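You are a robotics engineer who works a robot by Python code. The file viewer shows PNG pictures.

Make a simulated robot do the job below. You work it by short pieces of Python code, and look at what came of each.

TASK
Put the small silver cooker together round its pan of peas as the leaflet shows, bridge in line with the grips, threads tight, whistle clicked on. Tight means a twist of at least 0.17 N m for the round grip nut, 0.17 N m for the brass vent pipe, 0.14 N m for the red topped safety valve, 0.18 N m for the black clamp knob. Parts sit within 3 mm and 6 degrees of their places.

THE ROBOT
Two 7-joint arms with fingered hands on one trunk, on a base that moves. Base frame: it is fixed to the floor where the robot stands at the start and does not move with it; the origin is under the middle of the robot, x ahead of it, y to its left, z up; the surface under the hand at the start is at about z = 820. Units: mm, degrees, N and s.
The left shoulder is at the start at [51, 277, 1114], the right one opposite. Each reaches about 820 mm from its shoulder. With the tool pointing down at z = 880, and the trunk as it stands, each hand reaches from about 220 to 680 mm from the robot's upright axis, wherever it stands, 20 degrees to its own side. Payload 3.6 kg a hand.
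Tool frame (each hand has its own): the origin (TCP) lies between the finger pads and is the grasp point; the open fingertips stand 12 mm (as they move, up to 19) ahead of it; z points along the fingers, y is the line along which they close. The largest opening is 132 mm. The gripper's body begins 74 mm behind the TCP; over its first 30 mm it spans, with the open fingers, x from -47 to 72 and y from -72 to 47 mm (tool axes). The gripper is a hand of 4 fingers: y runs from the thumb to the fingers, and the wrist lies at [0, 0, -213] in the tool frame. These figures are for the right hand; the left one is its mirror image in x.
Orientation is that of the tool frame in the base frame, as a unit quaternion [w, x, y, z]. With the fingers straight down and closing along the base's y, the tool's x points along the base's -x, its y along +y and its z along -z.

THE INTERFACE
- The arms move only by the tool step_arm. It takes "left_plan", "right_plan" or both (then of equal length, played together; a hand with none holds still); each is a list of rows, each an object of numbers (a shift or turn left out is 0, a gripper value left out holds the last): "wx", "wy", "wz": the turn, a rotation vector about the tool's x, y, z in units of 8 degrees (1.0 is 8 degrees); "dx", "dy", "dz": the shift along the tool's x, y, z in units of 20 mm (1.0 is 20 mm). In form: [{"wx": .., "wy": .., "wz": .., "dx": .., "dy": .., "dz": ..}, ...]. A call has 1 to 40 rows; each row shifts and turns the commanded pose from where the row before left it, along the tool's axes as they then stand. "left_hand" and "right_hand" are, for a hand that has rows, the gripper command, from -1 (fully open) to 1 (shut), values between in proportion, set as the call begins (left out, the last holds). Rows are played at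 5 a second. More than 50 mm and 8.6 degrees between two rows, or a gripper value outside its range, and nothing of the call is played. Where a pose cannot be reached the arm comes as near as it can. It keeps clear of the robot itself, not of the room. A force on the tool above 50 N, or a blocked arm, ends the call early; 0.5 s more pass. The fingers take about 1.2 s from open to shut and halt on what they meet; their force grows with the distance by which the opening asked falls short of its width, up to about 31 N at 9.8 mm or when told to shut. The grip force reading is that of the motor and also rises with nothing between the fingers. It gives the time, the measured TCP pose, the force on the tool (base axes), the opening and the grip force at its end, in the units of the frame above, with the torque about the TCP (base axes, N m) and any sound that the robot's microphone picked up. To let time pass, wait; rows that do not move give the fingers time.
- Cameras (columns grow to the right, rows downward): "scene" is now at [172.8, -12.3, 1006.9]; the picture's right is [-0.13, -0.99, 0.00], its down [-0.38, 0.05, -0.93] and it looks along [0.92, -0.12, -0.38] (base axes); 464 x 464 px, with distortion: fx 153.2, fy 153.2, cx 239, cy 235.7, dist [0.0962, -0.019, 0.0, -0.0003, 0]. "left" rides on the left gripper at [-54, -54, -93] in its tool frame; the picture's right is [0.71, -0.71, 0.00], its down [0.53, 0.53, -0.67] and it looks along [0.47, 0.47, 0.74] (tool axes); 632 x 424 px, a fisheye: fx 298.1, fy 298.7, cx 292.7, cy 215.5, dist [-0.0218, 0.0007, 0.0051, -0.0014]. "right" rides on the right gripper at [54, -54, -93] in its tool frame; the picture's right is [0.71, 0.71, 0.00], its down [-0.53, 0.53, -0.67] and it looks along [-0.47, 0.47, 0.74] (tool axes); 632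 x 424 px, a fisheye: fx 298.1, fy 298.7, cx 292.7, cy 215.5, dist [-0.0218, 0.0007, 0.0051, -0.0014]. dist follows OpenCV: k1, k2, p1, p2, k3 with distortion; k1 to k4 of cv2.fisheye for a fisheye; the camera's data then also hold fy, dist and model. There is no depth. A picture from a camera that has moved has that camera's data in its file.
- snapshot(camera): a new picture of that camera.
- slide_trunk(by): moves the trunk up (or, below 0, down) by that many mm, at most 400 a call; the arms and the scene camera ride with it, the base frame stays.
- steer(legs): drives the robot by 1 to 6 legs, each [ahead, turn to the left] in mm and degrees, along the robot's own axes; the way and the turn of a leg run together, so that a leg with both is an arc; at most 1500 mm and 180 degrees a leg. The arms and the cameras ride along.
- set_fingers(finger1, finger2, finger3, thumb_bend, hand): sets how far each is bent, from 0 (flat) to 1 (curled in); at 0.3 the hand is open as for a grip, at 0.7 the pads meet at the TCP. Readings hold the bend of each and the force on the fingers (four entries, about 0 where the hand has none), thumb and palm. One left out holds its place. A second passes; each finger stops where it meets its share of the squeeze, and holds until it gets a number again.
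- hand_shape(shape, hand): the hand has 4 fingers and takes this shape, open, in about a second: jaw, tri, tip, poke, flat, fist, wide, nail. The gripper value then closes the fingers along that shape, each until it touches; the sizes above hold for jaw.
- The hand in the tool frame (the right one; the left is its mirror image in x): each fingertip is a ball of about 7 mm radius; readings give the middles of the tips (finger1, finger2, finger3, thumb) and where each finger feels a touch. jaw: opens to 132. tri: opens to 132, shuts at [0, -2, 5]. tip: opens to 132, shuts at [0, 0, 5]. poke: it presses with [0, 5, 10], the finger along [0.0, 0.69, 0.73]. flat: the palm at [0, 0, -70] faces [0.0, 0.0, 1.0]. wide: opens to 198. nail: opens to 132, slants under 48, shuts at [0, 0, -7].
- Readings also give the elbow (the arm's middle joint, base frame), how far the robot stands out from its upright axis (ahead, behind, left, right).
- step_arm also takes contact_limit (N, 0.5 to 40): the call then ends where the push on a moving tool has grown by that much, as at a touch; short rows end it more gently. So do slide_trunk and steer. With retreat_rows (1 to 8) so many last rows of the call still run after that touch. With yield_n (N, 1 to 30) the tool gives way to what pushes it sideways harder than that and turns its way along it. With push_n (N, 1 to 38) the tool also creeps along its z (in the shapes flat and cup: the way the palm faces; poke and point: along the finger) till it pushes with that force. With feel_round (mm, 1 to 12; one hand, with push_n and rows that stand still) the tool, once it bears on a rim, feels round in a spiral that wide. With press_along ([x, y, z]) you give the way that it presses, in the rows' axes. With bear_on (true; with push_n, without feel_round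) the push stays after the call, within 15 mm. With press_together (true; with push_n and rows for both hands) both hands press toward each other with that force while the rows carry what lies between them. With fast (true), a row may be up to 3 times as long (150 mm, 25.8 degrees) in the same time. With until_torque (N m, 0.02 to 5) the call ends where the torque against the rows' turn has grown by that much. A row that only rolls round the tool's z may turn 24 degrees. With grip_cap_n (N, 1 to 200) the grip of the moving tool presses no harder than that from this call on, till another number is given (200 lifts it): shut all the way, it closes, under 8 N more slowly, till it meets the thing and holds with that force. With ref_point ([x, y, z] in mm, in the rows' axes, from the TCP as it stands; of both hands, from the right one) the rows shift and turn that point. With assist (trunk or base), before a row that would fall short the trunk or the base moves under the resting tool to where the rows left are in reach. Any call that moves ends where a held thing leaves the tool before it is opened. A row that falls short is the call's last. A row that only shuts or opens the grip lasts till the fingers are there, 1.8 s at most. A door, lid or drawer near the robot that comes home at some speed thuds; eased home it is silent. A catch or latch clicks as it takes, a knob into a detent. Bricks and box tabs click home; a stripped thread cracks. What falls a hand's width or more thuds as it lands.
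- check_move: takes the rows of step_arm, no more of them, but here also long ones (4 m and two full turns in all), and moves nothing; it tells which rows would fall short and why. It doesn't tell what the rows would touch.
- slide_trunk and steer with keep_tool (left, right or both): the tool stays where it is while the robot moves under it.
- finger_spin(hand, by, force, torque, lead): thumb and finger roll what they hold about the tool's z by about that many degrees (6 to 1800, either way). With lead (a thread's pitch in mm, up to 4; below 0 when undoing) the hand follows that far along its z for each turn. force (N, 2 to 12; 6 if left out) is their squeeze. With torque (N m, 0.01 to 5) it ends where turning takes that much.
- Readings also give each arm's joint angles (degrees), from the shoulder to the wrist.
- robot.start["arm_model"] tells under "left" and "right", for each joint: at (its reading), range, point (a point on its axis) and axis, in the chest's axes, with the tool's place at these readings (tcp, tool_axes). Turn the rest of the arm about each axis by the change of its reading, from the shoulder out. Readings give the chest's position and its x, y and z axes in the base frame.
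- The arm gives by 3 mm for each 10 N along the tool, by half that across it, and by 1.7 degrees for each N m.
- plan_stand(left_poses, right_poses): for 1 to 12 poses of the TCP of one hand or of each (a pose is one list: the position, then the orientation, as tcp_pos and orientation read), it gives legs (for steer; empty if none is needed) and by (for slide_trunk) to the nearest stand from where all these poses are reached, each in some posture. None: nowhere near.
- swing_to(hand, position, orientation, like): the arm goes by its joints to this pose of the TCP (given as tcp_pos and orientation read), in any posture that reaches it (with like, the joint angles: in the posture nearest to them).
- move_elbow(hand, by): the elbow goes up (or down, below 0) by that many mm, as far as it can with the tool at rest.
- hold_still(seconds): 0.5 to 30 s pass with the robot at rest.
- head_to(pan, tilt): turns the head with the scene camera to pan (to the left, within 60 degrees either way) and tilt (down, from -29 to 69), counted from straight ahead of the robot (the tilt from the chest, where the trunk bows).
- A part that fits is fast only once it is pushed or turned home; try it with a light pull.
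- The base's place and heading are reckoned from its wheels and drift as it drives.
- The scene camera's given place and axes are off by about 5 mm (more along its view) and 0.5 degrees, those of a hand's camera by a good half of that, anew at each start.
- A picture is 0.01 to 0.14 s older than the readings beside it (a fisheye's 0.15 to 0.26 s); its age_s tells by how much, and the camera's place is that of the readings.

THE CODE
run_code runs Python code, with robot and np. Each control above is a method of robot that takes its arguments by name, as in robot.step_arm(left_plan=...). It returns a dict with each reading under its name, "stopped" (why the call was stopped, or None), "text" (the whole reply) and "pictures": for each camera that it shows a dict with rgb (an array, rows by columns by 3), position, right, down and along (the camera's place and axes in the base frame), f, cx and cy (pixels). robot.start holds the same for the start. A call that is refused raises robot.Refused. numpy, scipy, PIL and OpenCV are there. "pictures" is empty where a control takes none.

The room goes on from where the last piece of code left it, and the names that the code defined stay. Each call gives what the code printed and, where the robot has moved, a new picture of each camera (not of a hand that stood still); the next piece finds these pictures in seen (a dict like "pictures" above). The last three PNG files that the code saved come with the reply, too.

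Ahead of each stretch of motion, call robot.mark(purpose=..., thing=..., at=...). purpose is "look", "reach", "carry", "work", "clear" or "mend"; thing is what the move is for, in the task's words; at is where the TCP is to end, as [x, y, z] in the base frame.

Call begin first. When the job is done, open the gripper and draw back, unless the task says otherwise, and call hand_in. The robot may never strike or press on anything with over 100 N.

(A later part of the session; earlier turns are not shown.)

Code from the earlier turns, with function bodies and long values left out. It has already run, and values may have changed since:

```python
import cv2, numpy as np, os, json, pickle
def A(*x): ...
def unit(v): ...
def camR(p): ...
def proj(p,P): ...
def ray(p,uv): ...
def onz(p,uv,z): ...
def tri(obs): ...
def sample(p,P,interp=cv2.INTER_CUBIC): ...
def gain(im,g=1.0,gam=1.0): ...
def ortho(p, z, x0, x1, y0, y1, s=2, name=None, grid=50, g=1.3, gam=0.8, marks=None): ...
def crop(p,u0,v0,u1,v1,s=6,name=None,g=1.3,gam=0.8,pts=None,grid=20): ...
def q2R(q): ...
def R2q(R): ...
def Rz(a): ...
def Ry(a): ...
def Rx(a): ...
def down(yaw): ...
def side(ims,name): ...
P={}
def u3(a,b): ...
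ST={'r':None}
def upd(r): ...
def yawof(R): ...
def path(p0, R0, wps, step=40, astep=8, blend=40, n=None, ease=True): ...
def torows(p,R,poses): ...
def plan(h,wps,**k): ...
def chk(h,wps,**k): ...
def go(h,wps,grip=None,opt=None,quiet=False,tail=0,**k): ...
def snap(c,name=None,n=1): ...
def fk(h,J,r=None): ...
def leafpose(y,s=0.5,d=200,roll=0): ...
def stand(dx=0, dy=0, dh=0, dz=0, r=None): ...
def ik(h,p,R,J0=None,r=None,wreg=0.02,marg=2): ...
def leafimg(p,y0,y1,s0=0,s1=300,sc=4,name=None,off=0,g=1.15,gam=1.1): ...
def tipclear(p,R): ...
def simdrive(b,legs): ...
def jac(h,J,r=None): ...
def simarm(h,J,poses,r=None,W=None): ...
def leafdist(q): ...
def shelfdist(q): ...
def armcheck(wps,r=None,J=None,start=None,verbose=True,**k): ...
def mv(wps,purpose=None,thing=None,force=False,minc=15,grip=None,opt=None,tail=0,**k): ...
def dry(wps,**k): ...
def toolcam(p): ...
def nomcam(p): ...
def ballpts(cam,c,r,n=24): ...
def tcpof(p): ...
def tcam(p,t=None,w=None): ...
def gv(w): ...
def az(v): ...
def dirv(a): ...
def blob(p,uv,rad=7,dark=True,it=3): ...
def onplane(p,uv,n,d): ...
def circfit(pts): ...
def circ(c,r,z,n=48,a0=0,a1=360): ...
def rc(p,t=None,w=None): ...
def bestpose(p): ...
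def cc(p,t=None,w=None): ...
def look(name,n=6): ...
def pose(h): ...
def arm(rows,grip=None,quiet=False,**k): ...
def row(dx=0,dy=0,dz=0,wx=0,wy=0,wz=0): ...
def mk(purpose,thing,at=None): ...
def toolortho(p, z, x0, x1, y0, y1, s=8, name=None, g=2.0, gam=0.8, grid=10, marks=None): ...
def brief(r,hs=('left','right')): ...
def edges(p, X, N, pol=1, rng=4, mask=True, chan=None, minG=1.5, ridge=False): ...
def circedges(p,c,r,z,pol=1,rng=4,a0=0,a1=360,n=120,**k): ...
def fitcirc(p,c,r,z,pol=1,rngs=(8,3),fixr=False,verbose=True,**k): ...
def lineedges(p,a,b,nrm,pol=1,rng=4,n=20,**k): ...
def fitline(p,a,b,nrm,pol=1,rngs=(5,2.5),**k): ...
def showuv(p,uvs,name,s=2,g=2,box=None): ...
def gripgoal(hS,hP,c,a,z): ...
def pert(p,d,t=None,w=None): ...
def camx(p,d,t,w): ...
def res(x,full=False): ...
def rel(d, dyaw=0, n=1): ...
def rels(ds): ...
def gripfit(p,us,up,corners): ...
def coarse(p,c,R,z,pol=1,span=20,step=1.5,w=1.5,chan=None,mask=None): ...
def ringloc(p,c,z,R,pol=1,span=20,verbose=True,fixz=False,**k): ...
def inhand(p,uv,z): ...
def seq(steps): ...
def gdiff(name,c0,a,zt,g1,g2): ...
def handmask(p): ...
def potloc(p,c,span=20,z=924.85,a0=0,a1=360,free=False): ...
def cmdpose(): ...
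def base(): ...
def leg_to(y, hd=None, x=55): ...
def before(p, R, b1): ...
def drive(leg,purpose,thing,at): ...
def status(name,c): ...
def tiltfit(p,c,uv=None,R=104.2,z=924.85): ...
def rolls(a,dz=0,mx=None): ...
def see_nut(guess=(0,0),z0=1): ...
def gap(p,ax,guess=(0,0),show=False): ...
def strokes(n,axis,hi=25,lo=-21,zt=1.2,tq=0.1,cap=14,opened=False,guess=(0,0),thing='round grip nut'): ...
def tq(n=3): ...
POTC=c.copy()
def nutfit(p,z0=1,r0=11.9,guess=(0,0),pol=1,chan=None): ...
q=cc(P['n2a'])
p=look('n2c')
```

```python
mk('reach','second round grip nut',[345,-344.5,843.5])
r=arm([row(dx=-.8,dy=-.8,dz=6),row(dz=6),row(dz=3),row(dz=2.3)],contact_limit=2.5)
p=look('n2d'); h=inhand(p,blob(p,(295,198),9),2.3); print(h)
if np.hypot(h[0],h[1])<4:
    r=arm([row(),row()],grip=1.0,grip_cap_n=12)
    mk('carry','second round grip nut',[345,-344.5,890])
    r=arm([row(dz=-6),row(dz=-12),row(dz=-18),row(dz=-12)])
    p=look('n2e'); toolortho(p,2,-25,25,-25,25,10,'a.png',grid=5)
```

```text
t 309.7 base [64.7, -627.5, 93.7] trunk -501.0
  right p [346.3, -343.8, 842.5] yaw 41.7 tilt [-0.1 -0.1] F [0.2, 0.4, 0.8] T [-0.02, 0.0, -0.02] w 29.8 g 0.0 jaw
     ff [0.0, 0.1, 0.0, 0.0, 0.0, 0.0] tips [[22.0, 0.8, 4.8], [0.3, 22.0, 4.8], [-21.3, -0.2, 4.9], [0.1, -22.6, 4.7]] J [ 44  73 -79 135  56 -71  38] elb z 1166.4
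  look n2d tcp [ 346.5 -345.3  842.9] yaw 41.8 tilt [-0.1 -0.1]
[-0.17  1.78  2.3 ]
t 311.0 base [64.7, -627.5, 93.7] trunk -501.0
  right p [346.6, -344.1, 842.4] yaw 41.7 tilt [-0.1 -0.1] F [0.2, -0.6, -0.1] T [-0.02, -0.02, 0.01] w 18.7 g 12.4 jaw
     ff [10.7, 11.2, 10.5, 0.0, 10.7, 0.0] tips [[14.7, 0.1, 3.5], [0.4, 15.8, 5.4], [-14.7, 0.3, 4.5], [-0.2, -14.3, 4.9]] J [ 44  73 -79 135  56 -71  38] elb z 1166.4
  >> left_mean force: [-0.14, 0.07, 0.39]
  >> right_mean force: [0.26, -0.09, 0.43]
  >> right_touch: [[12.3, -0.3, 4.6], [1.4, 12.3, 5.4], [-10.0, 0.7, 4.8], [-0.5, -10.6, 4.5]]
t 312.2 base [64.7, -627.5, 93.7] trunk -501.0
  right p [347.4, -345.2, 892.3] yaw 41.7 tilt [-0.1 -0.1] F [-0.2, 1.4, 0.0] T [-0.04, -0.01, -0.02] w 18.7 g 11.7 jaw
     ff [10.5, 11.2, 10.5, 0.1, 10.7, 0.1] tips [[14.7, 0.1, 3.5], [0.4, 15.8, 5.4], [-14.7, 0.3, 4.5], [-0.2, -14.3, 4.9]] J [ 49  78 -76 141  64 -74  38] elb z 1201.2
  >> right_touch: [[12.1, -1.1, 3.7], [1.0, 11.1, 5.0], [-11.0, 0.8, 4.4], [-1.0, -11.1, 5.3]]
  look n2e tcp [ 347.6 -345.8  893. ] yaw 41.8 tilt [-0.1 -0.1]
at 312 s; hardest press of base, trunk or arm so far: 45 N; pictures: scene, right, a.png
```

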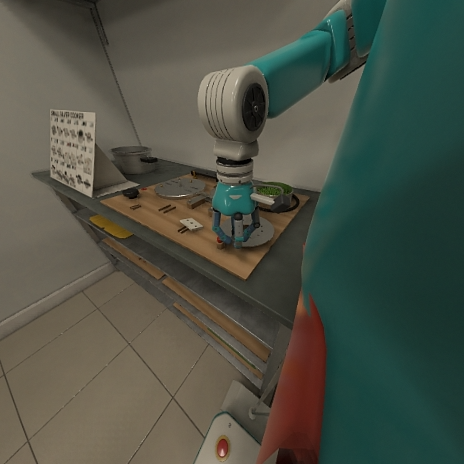

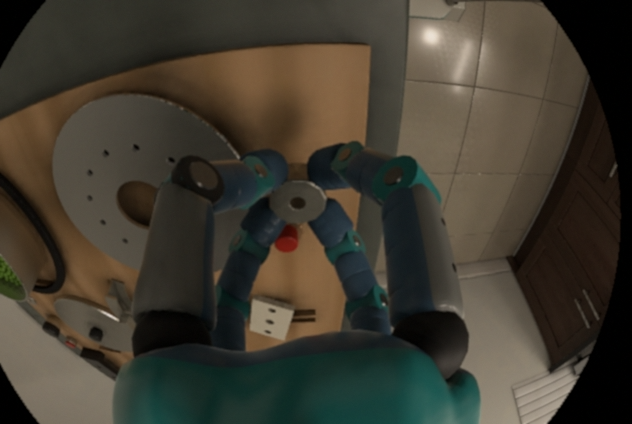

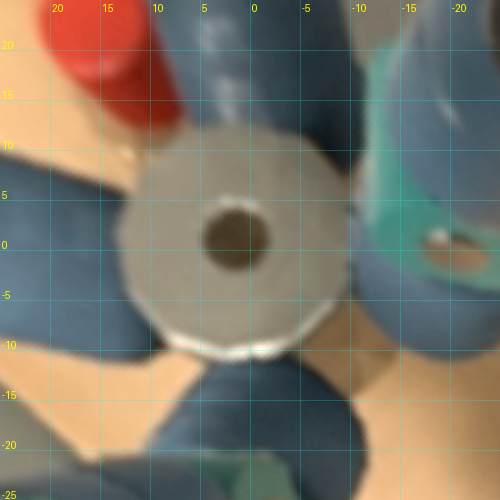

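```python
leg,b1=leg_to(170,hd=89); t,R=before(A(657,420,985),down(136),b1); print(leg,b1,t)
r=mv([(A(420,-345,935),down(60)),(t,R)],'carry','second round grip nut',blend=80)
if r:
    drive(leg,'carry','second round grip nut',[657,420,985])
    p=look('nN1'); c=potloc(p,POTC); ortho(p,899,600,720,370,490,7,'a.png',g=2.4,grid=10)
```

```text
[797.5, -4.700000000000003] [ 45.91 169.78  89.  ] [ 653.23 -328.05  985.  ]
clear: shelf 82 leaflet arm 563 hand 524 | elbow z 1214..1345 end [ 633. -576. 1346.] J [  50.  118.  -81.  109.  107.  -57. -139.] err 0.0
t 315.4 base [64.7, -627.5, 93.7] trunk -501.0
  right p [652.4, -325.1, 984.3] yaw 140.6 tilt [-0.1 -0.2] F [-0.2, -0.2, -0.7] T [-0.01, 0.02, -0.03] w 18.7 g 12.3 jaw
     ff [9.9, 11.1, 10.3, 0.1, 10.7, 0.0] tips [[14.7, 0.1, 3.5], [0.4, 15.8, 5.4], [-14.7, 0.3, 4.5], [-0.2, -14.3, 4.9]] J [  47  118  -78  109  108  -57 -139] elb z 1346.8
  >> right_touch: [[11.9, -1.2, 3.5], [0.3, 11.4, 5.5], [-10.8, 1.6, 4.4], [-1.5, -11.4, 5.6]]
t 319.7 base [48.3, 164.9, 88.1] trunk -500.0
  right p [660.8, 411.8, 985.1] yaw 135.8 tilt [0.1 0.2] F [-0.5, -0.9, 0.0] T [-0.01, 0.02, -0.02] w 18.7 g 12.5 jaw
     ff [9.9, 11.1, 10.4, 0.0, 10.7, 0.1] tips [[14.7, 0.1, 3.5], [0.4, 15.8, 5.4], [-14.7, 0.3, 4.5], [-0.2, -14.3, 4.9]] J [  47  119  -78  109  108  -57 -139] elb z 1350.9
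  >> right_touch: [[11.3, -1.9, 4.2], [0.8, 12.2, 6.0], [-11.4, 1.2, 4.8], [-0.7, -10.4, 4.5]]
  look nN1 tcp [660.5 412.  985. ] yaw 135.9 tilt [0.1 0.1]
  pot centre [639.04 575.46] free fit [638.89 575.66 104.55] n 55 rms 0.24
at 320 s; hardest press of base, trunk or arm so far: 45 N; pictures: scene, right, left, a.png
```

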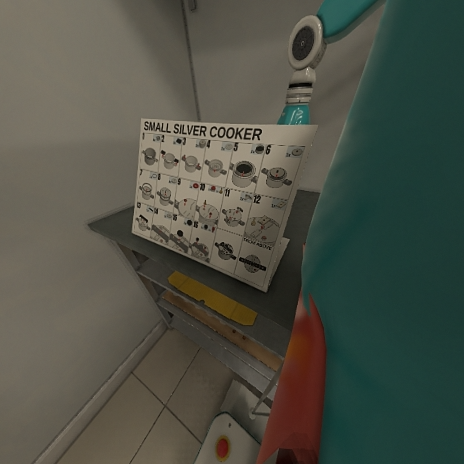

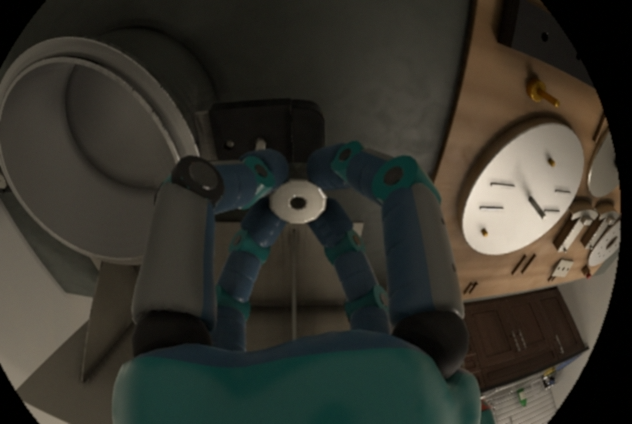

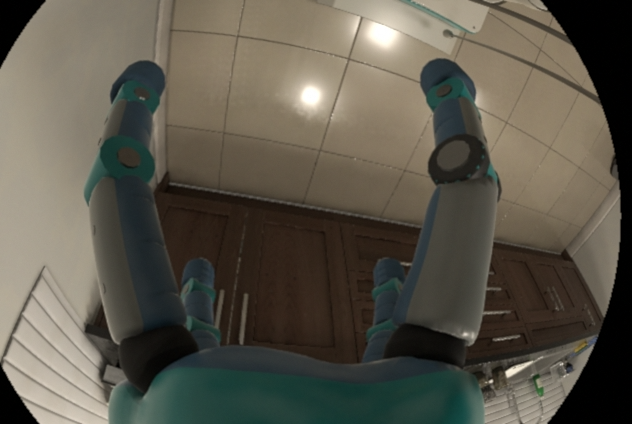

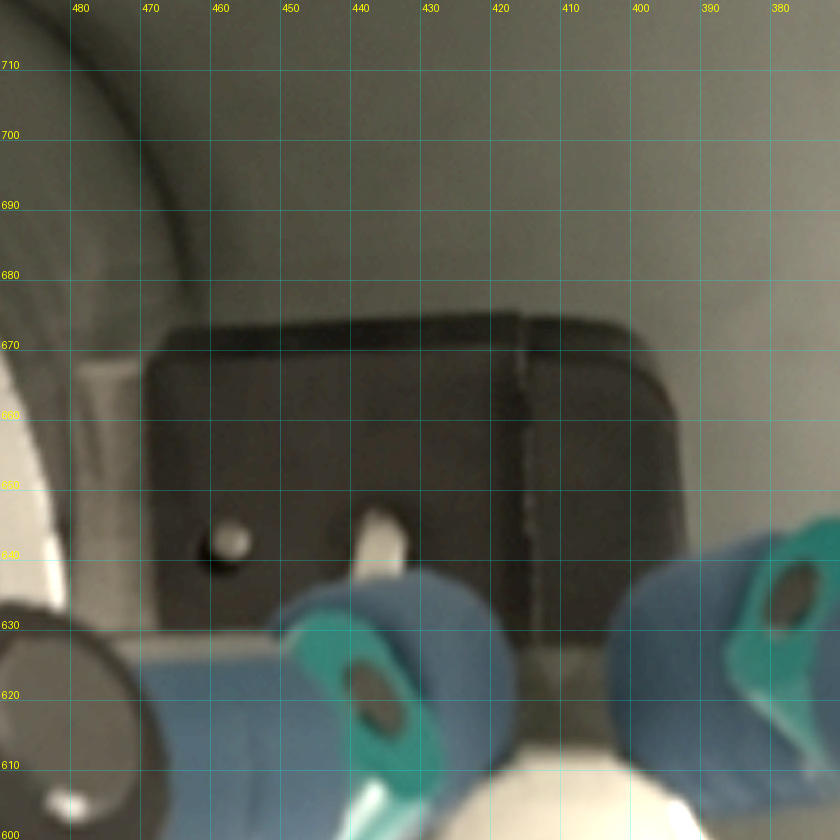

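```python
POTC=c.copy(); p=cc(P['nN1']); pin=onz(p,blob(p,(230,145),4,dark=False),897); print(pin,az(pin-c),np.linalg.norm((pin-c)[:2]),nutfit(p))
ax=az(pin-c); R=down(137); st=pin+22*dirv(ax); t=st-R@A(-.1,.6,0); t[2]=930
r=mv([(t+A(0,0,22),R),(t,R)],'carry','second round grip nut',step=16,blend=10,tail=1)
p=look('nN2'); c=potloc(p,c,span=0); ortho(p,897,610,680,410,480,10,'a.png',g=2.6,grid=5); print('cmd',cmdpose(),'stud by flange',c+140.07*dirv(ax))
```

```text
[641.54 457.04 897.  ] -88.79135724440285 118.44315884783491 (array([-2.06,  2.73,  4.02]), np.float64(11.537876033295486))
clear: shelf 84 leaflet arm 82 hand 94 | elbow z 1312..1343 end [ 633.  201. 1313.] J [  45.  109.  -79.  107.  101.  -53. -132.] err 0.0
t 321.3 base [48.3, 164.4, 88.2] trunk -500.0
  right p [641.9, 435.0, 928.6] yaw 136.9 tilt [-0.  -0.1] F [-0.7, -0.2, -0.5] T [0.02, -0.01, 0.0] w 19.2 g 12.1 jaw
     ff [9.2, 11.2, 10.2, 0.1, 11.7, 0.0] tips [[16.2, 0.1, 5.0], [0.4, 15.8, 5.4], [-14.7, 0.3, 4.5], [-0.2, -13.6, 4.8]] J [  44  110  -78  107  101  -53 -132] elb z 1315.1
  >> right_touch: [[11.5, -1.0, 4.5], [0.6, 12.8, 4.6], [-10.5, 0.9, 5.4], [-1.4, -10.5, 5.0]]
  look nN2 tcp [642.3 434.9 928.8] yaw 136.8 tilt [-0.  -0.1]
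  pot centre [646.83 569.73] free fit [646.76 569.64 104.16] n 25 rms 0.22
cmd [642.13 436.02 928.92] stud by flange [649.79 429.69 924.85]
at 321 s; hardest press of base, trunk or arm so far: 45 N; pictures: scene, right, a.png
```

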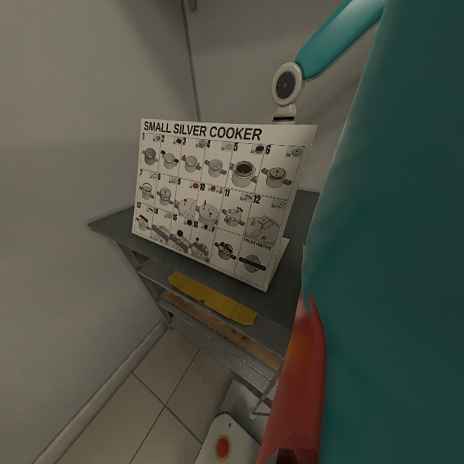

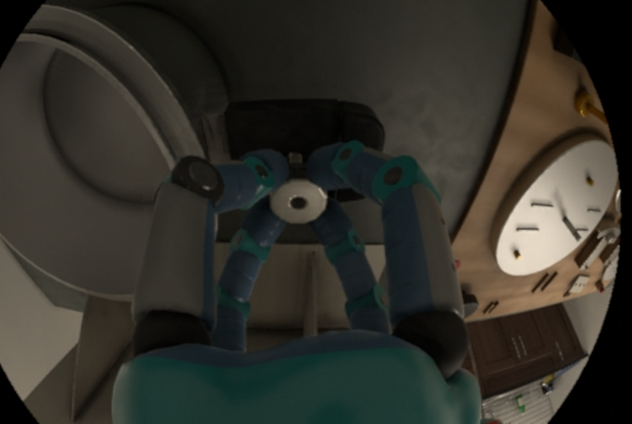

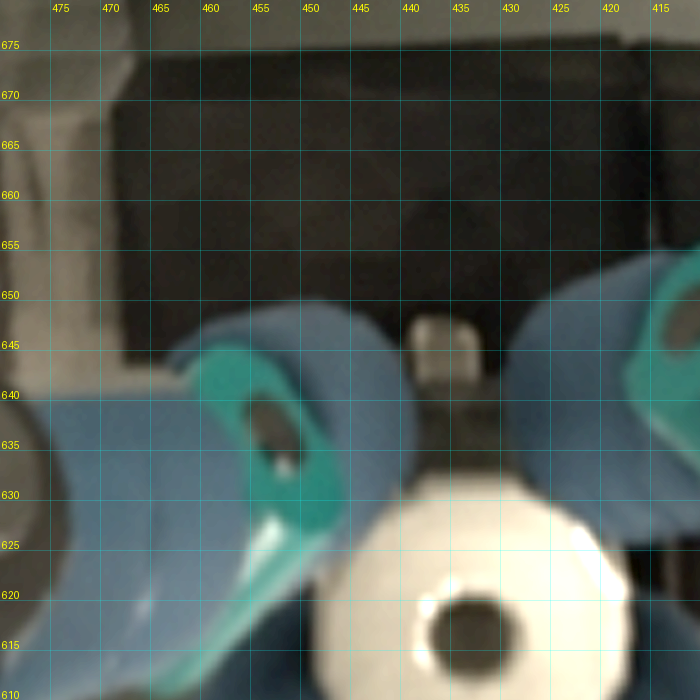

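```python
p=cc(P['nN2']); h=inhand(p,blob(p,(298,202),11),0.4); w=p['tp']+p['tR']@h; d=A(644.5,435.5,0)-w; d[2]=0; print(h,w,d)
mk('work','second round grip nut',[644.5,435.5,916])
r=arm(seq([d*.8+A(0,0,-1.5),(0,0,0),(0,0,0)]),quiet=True)
p=look('nN3'); w=p['tp']+p['tR']@h; print(w); ortho(p,898,620,680,410,480,10,'a.png',g=2.6,grid=5)
```

```text
[0.08 0.7  0.4 ] [641.88 434.3  928.4 ] [2.62 1.2  0.  ]
  look nN3 tcp [643.2 436.  928. ] yaw 136.8 tilt [-0. -0.]
[642.77 435.39 927.62]
at 322 s; hardest press of base, trunk or arm so far: 45 N; pictures: scene, a.png
```

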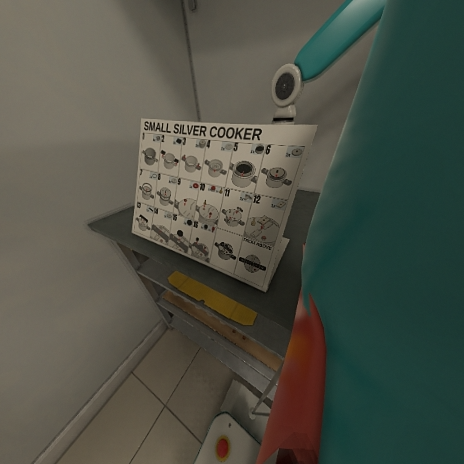

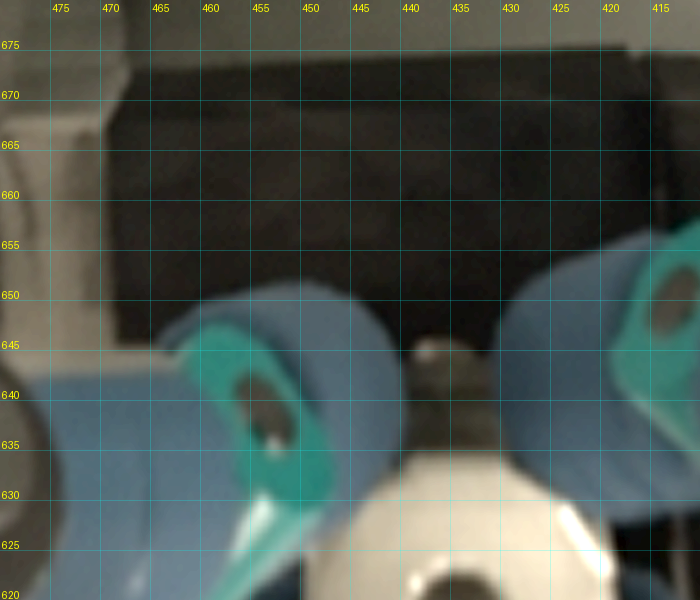

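```python
r=arm([row(dz=1.5)]*10,contact_limit=2.0)
p,nf=see_nut(); print(nf,p['tp'],inhand(p,blob(p,(298,202),11),0.4)); crop(p,230,120,380,270,4,'a.png',g=3,grid=20)
```

```text
t 323.7 base [48.3, 164.5, 88.2] trunk -500.0
  right p [644.7, 435.8, 921.7] yaw 136.8 tilt [ 0. -0.] F [0.6, 0.0, 0.4] T [-0.01, -0.02, 0.0] w 18.9 g 11.8 jaw
     ff [9.5, 11.2, 10.6, 0.0, 12.0, 0.0] tips [[16.2, 0.1, 5.0], [0.4, 15.8, 5.4], [-14.7, 0.3, 4.5], [-0.2, -13.6, 4.8]] J [  44  108  -79  106  100  -52 -132] elb z 1312.9
  >> right_touch: [[11.9, -0.2, 5.3], [1.6, 11.9, 5.3], [-10.9, 0.6, 5.6], [-0.7, -11.1, 4.8]]
  >> stopped in row 6 (right hand): the force on the tool changed by as much as was asked; the commanded pose now lies on the row's line, as far along as the tool got
[-0.48  1.25  1.57] [644.24 436.   921.87] [0.06 0.61 0.4 ]
at 324 s; hardest press of base, trunk or arm so far: 45 N; pictures: scene, right, a.png
```

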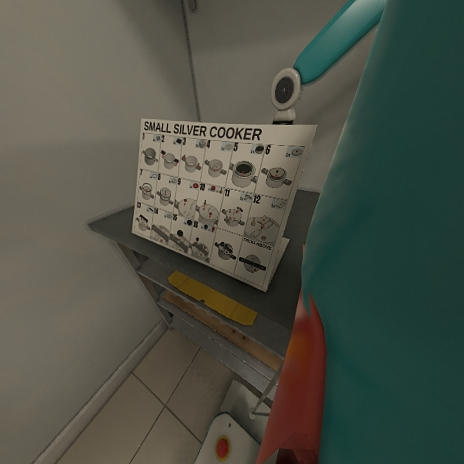

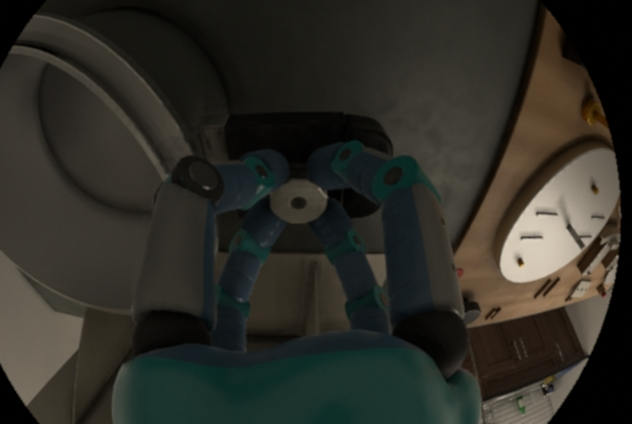

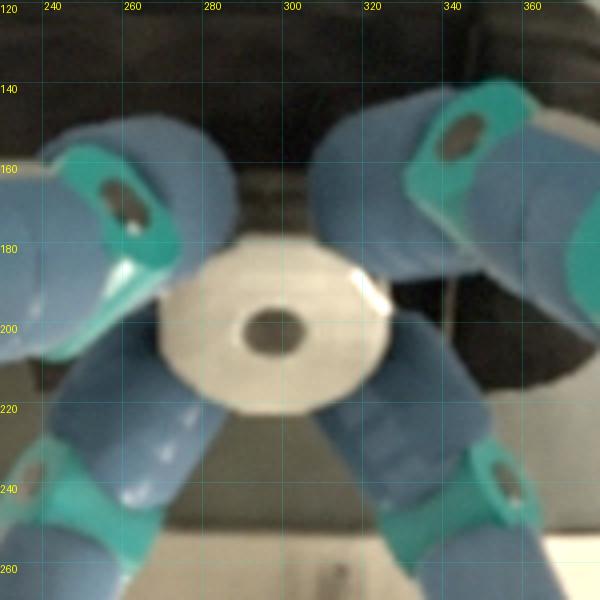

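```python
r=arm(seq([(-.8,.1,0.3)]+[(0,0,-1.2)]*7),contact_limit=2.5)
p,nf=see_nut(); print(nf,p['tp'],inhand(p,blob(p,(298,202),11),0.4),'cmd',cmdpose())
```

```text
t 324.9 base [48.3, 164.5, 88.2] trunk -500.0
  right p [642.0, 435.7, 921.3] yaw 136.8 tilt [-0.  -0.1] F [-0.6, -2.2, 2.8] T [-0.02, -0.05, 0.02] w 18.9 g 12.2 jaw
     ff [9.7, 11.7, 10.3, 0.1, 11.2, 0.1] tips [[16.2, 0.1, 5.0], [0.4, 15.8, 5.4], [-14.7, 0.3, 4.5], [-0.2, -13.6, 4.8]] J [  44  108  -79  106  100  -52 -132] elb z 1308.5
  >> right_touch: [[12.5, -0.8, 4.9], [0.6, 11.5, 4.7], [-11.6, 0.6, 4.8], [-0.9, -9.8, 5.1]]
  >> stopped in row 4 (right hand): the force on the tool changed by as much as was asked; the commanded pose now lies on the row's line, as far along as the tool got
[-0.4   1.35  1.45] [641.9  435.93 921.96] [0.05 0.66 0.4 ] cmd [643.14 437.02 920.92]
at 325 s; hardest press of base, trunk or arm so far: 45 N; pictures: scene
```

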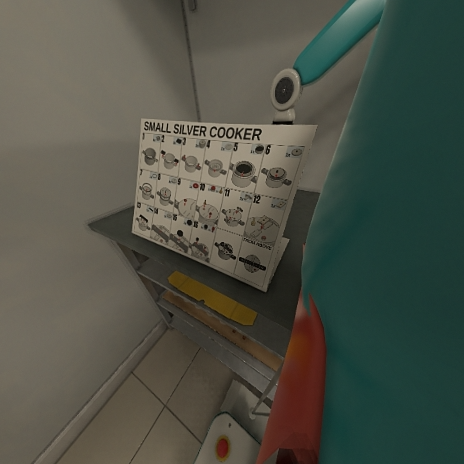

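```python
p=look('nN4')
def gripedges(p,z=898):
    a,b,_=fitline(p,(664,469.5,z),(650,469,z),(0,1,0),pol=-1,rngs=(5,2),mask=False,n=14)
    e,f,_=fitline(p,(673.5,460,z),(675,425,z),(1,0,0),pol=-1,rngs=(5,2),mask=False,n=24)
    return A((e[0]+f[0])/2,(a[1]+b[1])/2)
for n in ('nN2','nN3','nN4'):
    q=cc(P[n]); g=gripedges(q); w=q['tp']+q['tR']@A(.06,.66,.4); print(n,g,'nut-edge',w[:2]-g,q['tp'])
q=cc(P['nN1']); print('nN1',gripedges(q))
side([ortho(q,898,620,690,400,480,7,None,g=2.8,grid=5),ortho(p,898,620,690,400,480,7,None,g=2.8,grid=5)],'a.png')
```

```text
look nN4 tcp [641.9 435.9 922. ] yaw 136.8 tilt [-0. -0.]
nN2 [677.49 467.67] nut-edge [-35.6  -33.34] [642.3  434.86 928.8 ]
nN3 [675.96 468.62] nut-edge [-33.18 -33.19] [643.19 435.95 928.02]
nN4 [675.27 468.24] nut-edge [-33.77 -32.83] [641.9  435.93 921.96]
nN1 [675.61 468.89]
at 325 s; hardest press of base, trunk or arm so far: 45 N; pictures: a.png
```

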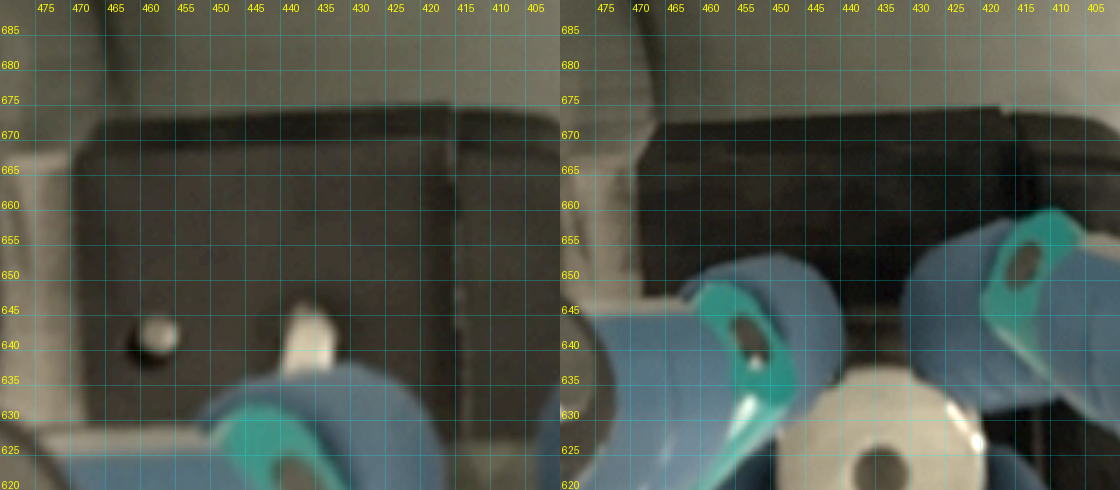

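```python
r=arm(seq([(.6,-.4,0.6,-5),(0,0,0,-8),(0,0,0,-8),(0,0,0,-8),(0,0,0,-8),(0,0,0,-8),(0,0,0,0),(0,0,0,0)]),push_n=2,until_torque=0.1)
p,nf=see_nut(); print(nf,p['tp'],inhand(p,blob(p,(298,202),11),0.4),'cmd',cmdpose()); crop(p,200,90,400,270,4,'a.png',g=3,grid=20)
```

```text
t 327.4 base [48.3, 164.5, 88.2] trunk -500.0
  right p [643.2, 434.7, 919.7] yaw 91.6 tilt [ 0. -0.] F [-2.3, -2.0, 1.6] T [0.05, 0.02, -0.01] w 18.7 g 11.7 jaw
     ff [10.1, 11.1, 15.6, 0.0, 11.2, 0.0] tips [[16.2, 0.1, 5.0], [0.4, 15.8, 5.4], [-15.3, -0.3, 3.4], [-0.2, -13.6, 4.8]] J [ 42 108 -78 106 100 -52 -87] elb z 1311.2
  >> left_mean force: [0.08, 0.03, 0.14]
  >> right_mean force: [-1.81, -3.08, 1.66]
  >> right_touch: [[11.7, -1.5, 5.5], [0.9, 11.5, 4.8], [-11.1, 0.8, 3.8], [-1.1, -9.9, 5.2]]
[-0.35  1.66  1.95] [643.11 434.21 919.75] [0.44 0.62 0.4 ] cmd [643.75 435.79 918.9 ]
at 327 s; hardest press of base, trunk or arm so far: 45 N; pictures: scene, right, a.png
```

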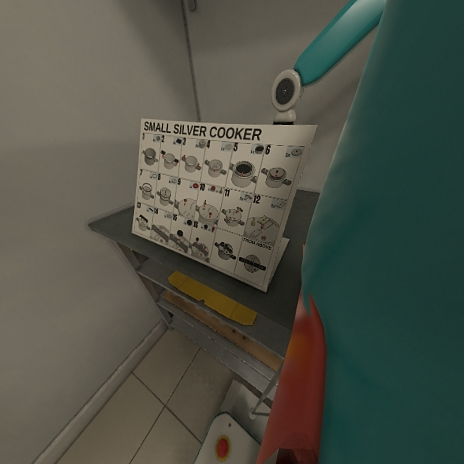

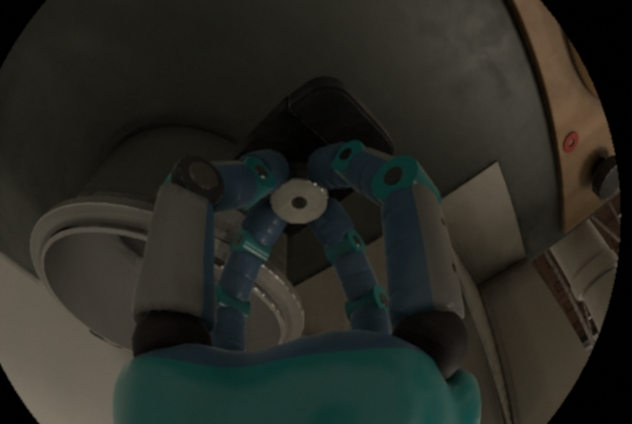

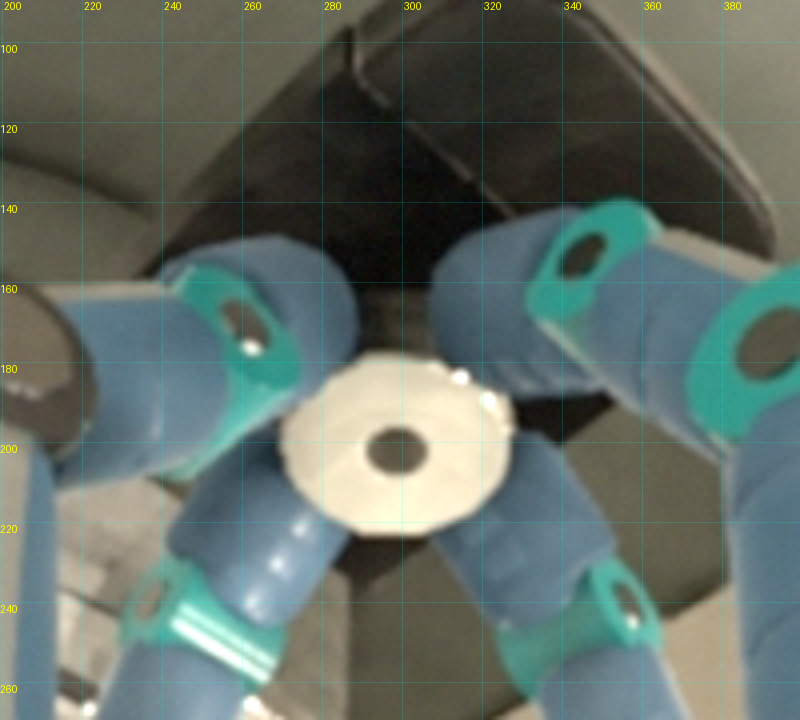

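```python
r=arm(seq([(-.7,-.7,0,-5)]+[(0,0,0,-8)]*5+[(0,0,0,0)]*4),push_n=2,until_torque=0.1)
p,nf=see_nut(); print(nf,p['tp'],inhand(p,blob(p,(298,202),11),0.4),'cmd',cmdpose())
```

```text
t 329.9 base [48.3, 164.5, 88.2] trunk -500.0
  right p [642.5, 433.4, 914.8] yaw 47.3 tilt [0. 0.] F [-0.3, -2.0, 1.2] T [0.03, 0.0, -0.02] w 18.6 g 12.2 jaw
     ff [10.4, 10.9, 10.5, 0.0, 12.1, 0.0] tips [[16.2, 0.1, 5.0], [0.4, 15.8, 5.4], [-15.2, -0.1, 5.9], [-0.2, -13.6, 4.8]] J [ 41 108 -77 106 100 -51 -42] elb z 1306.7
  >> left_mean force: [0.01, 0.13, 0.18]
  >> right_mean force: [-0.52, -1.98, 0.18]
  >> right_touch: [[12.0, -1.4, 5.0], [1.5, 11.7, 4.7], [-10.3, 1.5, 5.4], [-1.2, -10.8, 5.2]]
[-0.48  1.08  1.64] [642.8  433.65 915.01] [0.22 0.46 0.4 ] cmd [642.86 434.85 914.28]
at 330 s; hardest press of base, trunk or arm so far: 45 N; pictures: scene, right
```

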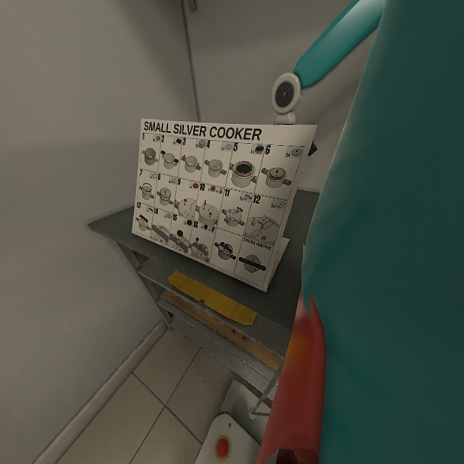

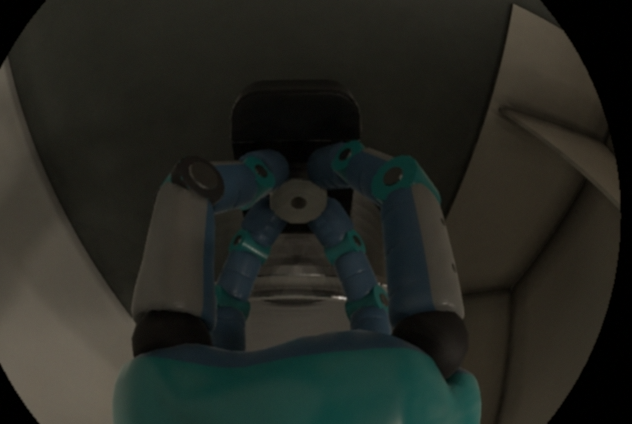

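```python
p0,R0_=pose('right'); NUTP=p0+R0_@A(.2,.5,.4); NUTP[1]-=.2
r=arm([row()],grip=gv(27),quiet=True); print(r['right_finger forces'])
r=mv([(p0+A(0,0,20),None),(p0+A(0,0,36),down(85)),(p0+A(0,0,36),down(116))],'work','second round grip nut',step=12,blend=6)
r=upd(robot.hand_shape(shape='tip',hand='right'))
r=arm([row(),row()],grip=gv(30),quiet=True)
p=look('nN5'); w=onz(p,blob(p,(294,156),7),914.4); print(w,NUTP); c=potloc(p,POTC); ortho(p,914.4,610,680,400,470,8,'a.png',g=2.6,grid=5)
```

```text
[0.0, 0.1, 0.0, 0.0, 0.1, 0.0]
clear: shelf 104 leaflet arm 82 hand 93 | elbow z 1308..1323 end [ 630.  193. 1324.] J [  43.  112.  -75.  108.  103.  -55. -112.] err 0.0
t 333.9 base [48.3, 164.5, 88.1] trunk -500.0
  right p [645.2, 433.6, 951.5] yaw 115.7 tilt [ 0.  -0.2] F [-0.5, -1.1, 0.8] T [-0.07, 0.0, -0.02] w 27.4 g 0.1 jaw
     ff [0.1, 0.1, 0.0, 0.0, 0.0, 0.1] tips [[21.0, 0.2, 4.9], [0.0, 19.4, 5.1], [-20.5, 0.2, 5.2], [0.0, -20.1, 4.5]] J [  41  112  -73  108  103  -55 -113] elb z 1325.3
  look nN5 tcp [644.9 433.  952.2] yaw 115.5 tilt [ 0.  -0.2]
[642.29 434.5  914.4 ] [642.29 433.64 914.61]
  pot centre [639.94 574.54] free fit [639.78 574.62 104.42] n 79 rms 0.33
at 337 s; hardest press of base, trunk or arm so far: 45 N; pictures: scene, right, a.png
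```

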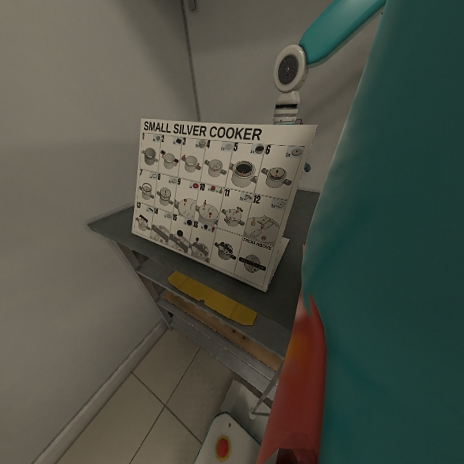

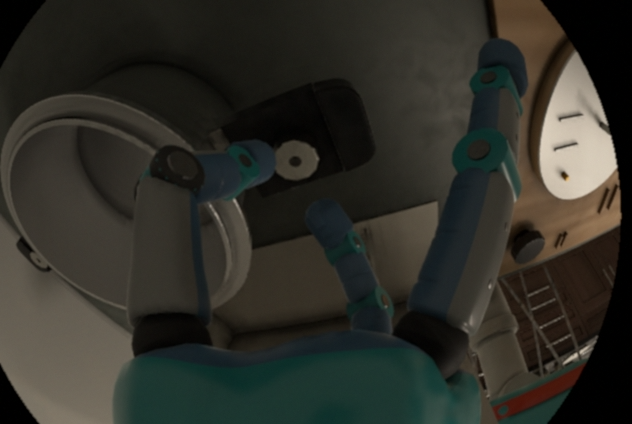

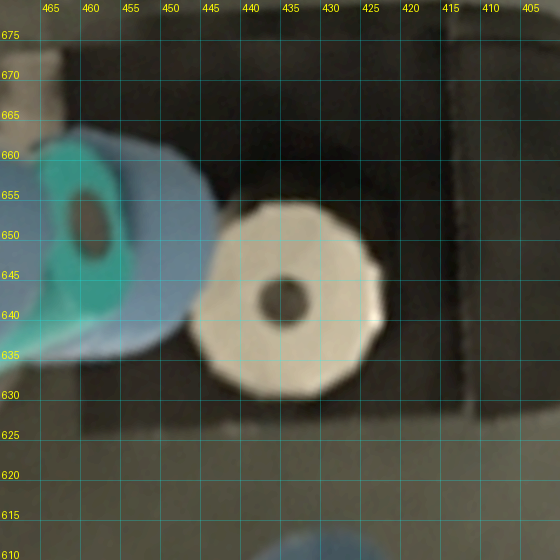

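```python
def strokes(n,axis,hi=26,lo=-24,zt=2.5,tq=0.08,cap=10,opened=False,thing='second round grip nut',fi=2):
    log=[]
    for i in range(n):
        p,nf=see_nut(z0=zt); w=p['tp']+p['tR']@nf
        if np.hypot(*nf[:2])>4.5 or abs(nf[2]-zt)>5: print('odd',nf); return None
        back=(axis+hi-yawof(p['tR'])+180)%360-180; F=p['tR'].T@A(ST['r']['right_force'])
        d=nf-A(0,0,zt); d=np.where(abs(d)>.6,d*.7,0)
        if not opened: d[:2]+=np.clip(F[:2]*.15,-.5,.5)
        mk('work',thing)
        if back>2:
            rows=([] if opened else [row()])+[row(dx=d[0],dy=d[1],dz=d[2],wz=-min(8,back))]+(rolls(-(back-8),mx=22) if back>8 else [])
            r=arm(rows,grip=gv(29),quiet=True)
        opened=False; ff0=max(ST['r']['right_finger forces']); fpre=ST['r']['right_fingertips'][fi][0]
        p2,nf2=see_nut(z0=zt); d=nf2-A(0,0,zt); d=np.where(abs(d)>1.0,d*.6,0)
        r=arm([row(dx=d[0]+.02,dy=d[1],dz=d[2]),row(wz=.1),row(wz=.1)]+rolls(hi-lo,mx=18),grip=1.0,grip_cap_n=cap,until_torque=tq,quiet=True)
        print('t %.0f z %.1f'%(r['time_s'],w[2]),w[:2].round(1),'pre',nf2.round(1),'ff0 %.1f'%ff0,'yaw %.0f'%yawof(q2R(r['right_orientation'])),'F',r['right_force'],'Tz',r['right_torque'][2],'ff',r['right_finger forces'][:5],'idle %.0f>%.0f'%(fpre,r['right_fingertips'][fi][0]),'STOP' if r['stopped'] else '')
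        if r['stopped']: print(r['stopped']); break
    return r
t=A(642.3,434.3,917)
r=mv([(t+A(0,0,14),down(117)),(t,None)],'work','second round grip nut',step=8,blend=5,opt=dict(contact_limit=3))
r=strokes(5,91,opened=True)
p=look('nN6'); c=potloc(p,c,span=0)
```

```text
clear: shelf 105 leaflet arm 82 hand 95 | elbow z 1306..1322 end [ 634.  205. 1306.] J [  39.  108.  -75.  106.  100.  -51. -112.] err 0.0
t 339.5 base [48.3, 164.5, 88.1] trunk -500.0
  right p [640.4, 433.8, 916.9] yaw 117.2 tilt [-0.1  0.2] F [-0.3, -0.4, 0.3] T [0.02, 0.0, 0.01] w 30.0 g 0.0 tip
     ff [0.1, 0.0, 0.1, 0.0, 0.0, 0.0] tips [[96.3, 0.0, -8.7], [0.8, 21.3, 4.3], [-96.6, -0.6, -9.4], [0.6, -21.5, 4.4]] J [  39  108  -74  107  100  -51 -112] elb z 1308.0
t 342 z 915.4 [641.1 433.9] pre [0.3 0.3 1.8] ff0 0.1 yaw 67 F [1.6, -0.4, -0.1] Tz 0.03 ff [0.0, 8.4, 0.0, 0.1, 9.9] idle -97>-78 
t 346 z 914.9 [641.7 433.6] pre [0.3 0.1 3.5] ff0 0.1 yaw 67 F [-1.0, 0.9, -0.2] Tz 0.03 ff [0.0, 10.0, 0.0, 0.1, 8.7] idle -96>-82 
t 351 z 914.0 [641.8 434.2] pre [-0.2 -1.4  2. ] ff0 0.1 yaw 67 F [0.9, 2.0, -1.4] Tz 0.0 ff [0.0, 8.1, 0.1, 0.1, 7.5] idle -93>-77 
t 356 z 913.8 [641.6 433.9] pre [1.  0.1 3.1] ff0 0.1 yaw 66 F [0.2, -1.4, -0.4] Tz 0.03 ff [0.0, 8.3, 0.1, 0.0, 8.2] idle -96>-78 
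t 360 z 913.6 [641.1 433.9] pre [ 0.4 -0.4  1.8] ff0 0.1 yaw 67 F [-0.2, -0.9, -0.1] Tz 0.03 ff [0.0, 8.5, 0.0, 0.0, 8.7] idle -96>-76 
  look nN6 tcp [641.8 434.1 915. ] yaw 66.8 tilt [0.1 0.1]
  pot centre [646.23 571.68] free fit [647.55 570.02 102.41] n 30 rms 0.17
at 360 s; hardest press of base, trunk or arm so far: 45 N; pictures: scene, right
```

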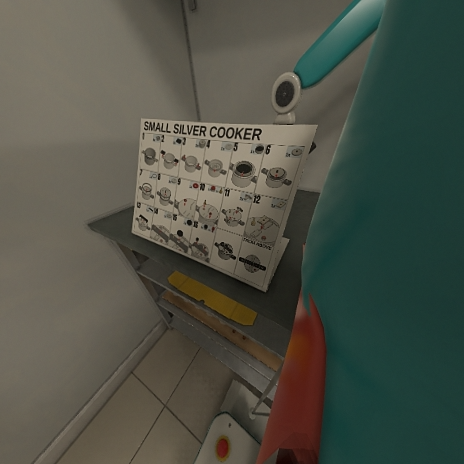

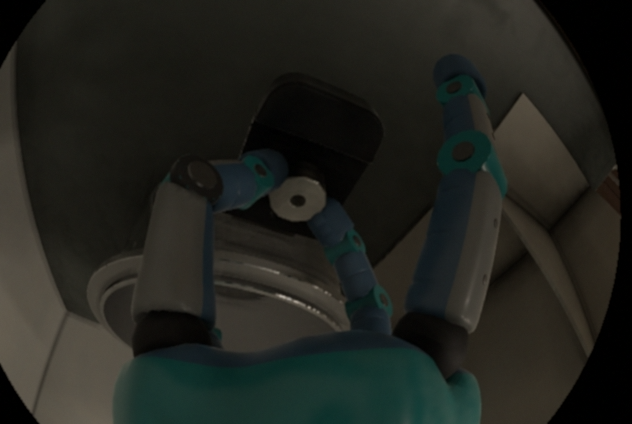

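```python
def strokes(n,axis,c,hi=26,lo=-23,zt=2.5,tq=0.08,cap=10,thing='second round grip nut',fi=2):
    for i in range(n):
        p,nf=see_nut(z0=zt); w=p['tp']+p['tR']@nf
        if np.hypot(*nf[:2])>4.5 or abs(nf[2]-zt)>5: print('odd',nf); return None,axis,c
        back=(axis+hi-yawof(p['tR'])+180)%360-180; F=p['tR'].T@A(ST['r']['right_force'])
        d=nf-A(0,0,zt); d=np.where(abs(d)>.6,d*.7,0); d[:2]+=np.clip(F[:2]*.15,-.5,.5)
        mk('work',thing)
        r=arm([row(),row(dx=d[0],dy=d[1],dz=d[2],wz=-8)]+rolls(-(back-8),mx=22),grip=gv(29),quiet=True)
        ff0=max(r['right_finger forces'])
        p2,nf2=see_nut(z0=zt); d=nf2-A(0,0,zt); d=np.where(abs(d)>1.0,d*.6,0)
        c2,_,uv=fitcirc(p2,c,104.2,924.85,1,rngs=(7,4,2),verbose=False,fixr=True); w2=p2['tp']+p2['tR']@nf2; a2=az(A(c2[0],c2[1],0)-w2)
        if len(uv)>25 and abs(a2-axis)<5: axis=.5*(axis+a2); c=A(c2[0],c2[1],924.85)
        r=arm([row(dx=d[0]+.02,dy=d[1],dz=d[2]),row(wz=.1),row(wz=.1)]+rolls(yawof(p2['tR'])-axis-lo,mx=18),grip=1.0,grip_cap_n=cap,until_torque=tq,quiet=True)
        print('t %.0f z %.1f'%(r['time_s'],w[2]),w[:2].round(1),'ax %.1f'%a2,'ff0 %.1f'%ff0,'yaw %.0f'%yawof(q2R(r['right_orientation'])),'Tz',r['right_torque'][2],'idle',r['right_finger forces'][fi],'STOP' if r['stopped'] else '')
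        if r['stopped']: print(r['stopped']); break
    return r,axis,c
r,axis,c=strokes(22,91,A(640,574.5,924.85))
p=look('nN7'); side([crop(p,200,80,400,280,3,g=3,grid=20),crop(p,282,184,314,216,14,g=2.2,gam=1,grid=0)],'a.png')
```

```text
t 364 z 912.9 [641.6 434.2] ax 91.8 ff0 0.1 yaw 68 Tz 0.0 idle 0.0 
t 369 z 913.6 [641.8 433.4] ax 93.8 ff0 0.1 yaw 68 Tz -0.01 idle 0.0 
t 372 z 913.5 [641.7 434. ] ax 95.0 ff0 0.1 yaw 68 Tz 0.06 idle 0.0 
t 377 z 913.9 [641.6 433.8] ax 94.5 ff0 0.1 yaw 68 Tz 0.05 idle 0.0 
t 381 z 913.0 [641.7 434.1] ax 93.4 ff0 0.0 yaw 68 Tz 0.05 idle 0.0 
t 385 z 912.5 [641.2 434.7] ax 93.5 ff0 0.1 yaw 69 Tz 0.0 idle 0.0 
t 389 z 913.7 [641.2 433.7] ax 94.3 ff0 0.1 yaw 70 Tz 0.03 idle 0.1 
t 393 z 912.2 [641.4 433.9] ax 95.2 ff0 0.1 yaw 71 Tz 0.02 idle 0.1 
t 397 z 912.3 [641.5 433.3] ax 94.7 ff0 0.1 yaw 71 Tz -0.01 idle 0.1 
t 402 z 911.8 [641.5 434.1] ax 94.0 ff0 0.1 yaw 71 Tz 0.05 idle 0.1 
t 406 z 912.9 [640.6 434.2] ax 94.9 ff0 0.1 yaw 71 Tz 0.02 idle 0.0 
t 411 z 911.6 [641.1 434.5] ax 90.5 ff0 0.1 yaw 69 Tz 0.01 idle 0.1 
t 416 z 911.9 [641.7 434.4] ax 94.3 ff0 0.1 yaw 69 Tz 0.0 idle 0.1 
t 420 z 912.1 [641.2 434.4] ax 93.5 ff0 0.1 yaw 69 Tz 0.06 idle 0.0 
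t 425 z 912.6 [641.5 433.8] ax 90.7 ff0 0.1 yaw 68 Tz 0.01 idle 0.0 
t 430 z 911.1 [640.6 434.1] ax 90.7 ff0 0.1 yaw 68 Tz 0.09 idle 0.6 
t 434 z 911.5 [640.4 434.2] ax 93.0 ff0 0.1 yaw 68 Tz 0.0 idle 0.0 
t 438 z 911.6 [641.9 434.6] ax 93.4 ff0 0.1 yaw 68 Tz 0.06 idle 0.0 
t 442 z 911.5 [642.3 434.7] ax 91.7 ff0 0.2 yaw 68 Tz 0.04 idle 0.1 
t 446 z 911.4 [642.  434.6] ax 96.7 ff0 0.1 yaw 77 Tz 0.02 idle 0.0 STOP
stopped in row 6 (right hand): the torque grew by the amount asked; the commanded pose is now the measured one
  look nN7 tcp [641.7 435.9 913.7] yaw 76.7 tilt [-0.1  0.4]
at 446 s; hardest press of base, trunk or arm so far: 45 N; pictures: scene, right, a.png
```

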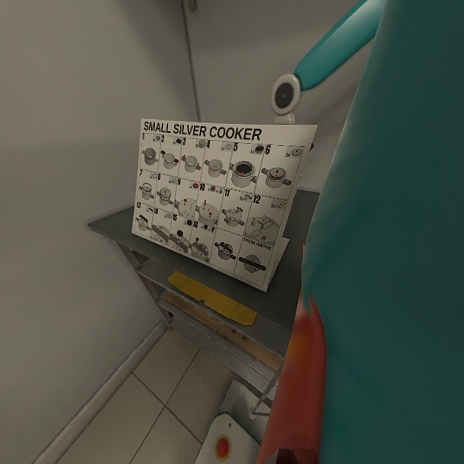

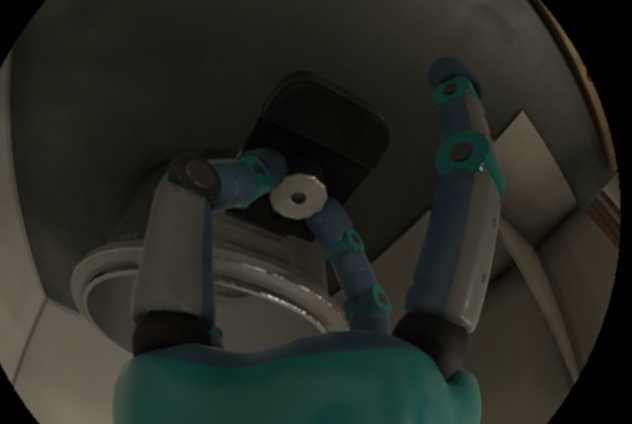

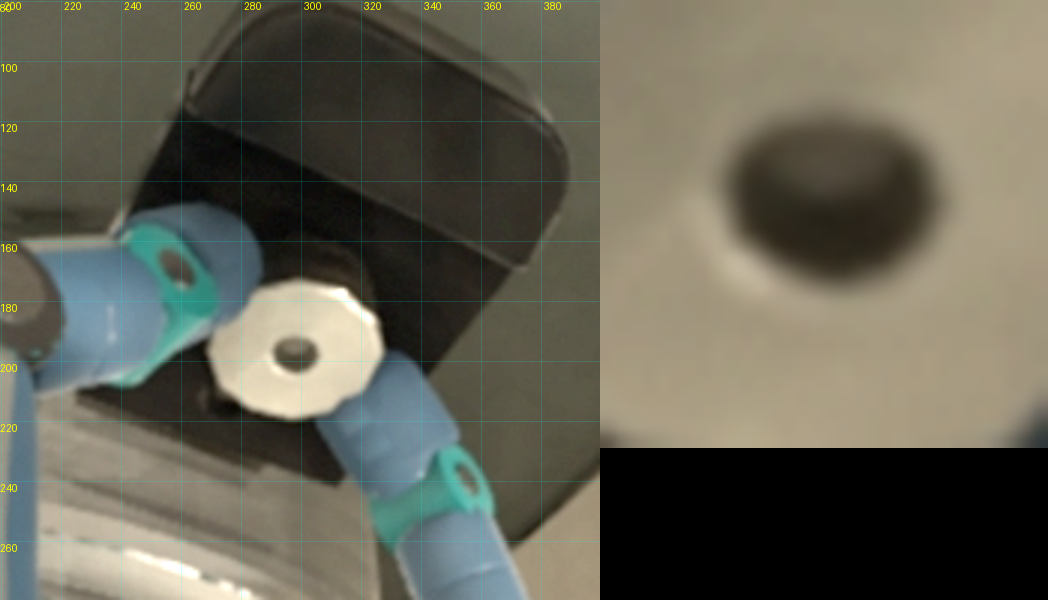

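```python
r=arm([row(wz=2.5)]*3,until_torque=0.09); m=tq(2)
if m<0.06:
    r,axis,c=strokes(4,93,c,tq=0.09); m=tq(2)
```

```text
t 447.5 base [48.3, 164.5, 88.2] trunk -500.0
  right p [642.0, 436.1, 912.7] yaw 71.0 tilt [-0.   0.3] F [-0.7, 0.8, -0.1] T [0.01, 0.05, 0.13] w 18.9 g 9.6 tip
     ff [0.0, 10.8, 0.1, 0.0, 9.0, 0.1] tips [[74.3, -0.2, 3.6], [0.4, 14.7, 4.2], [-75.1, -0.4, 4.2], [-0.4, -14.8, 5.1]] J [  6 106 -40 105  99 -53 -66] elb z 1293.3
  >> right_touch: [-, [-0.8, 10.7, 5.5], -, [0.8, -10.8, 4.7]]
  >> stopped in row 3 (right hand): the torque grew by the amount asked; the commanded pose is now the measured one
  Tz [0.14, 0.12] mean 0.130 F [-2.1, 0.4, 1.3] ff [0.0, 10.8, 0.1, 0.0, 9.1, 0.0]
at 449 s; hardest press of base, trunk or arm so far: 45 N; pictures: scene, right
```

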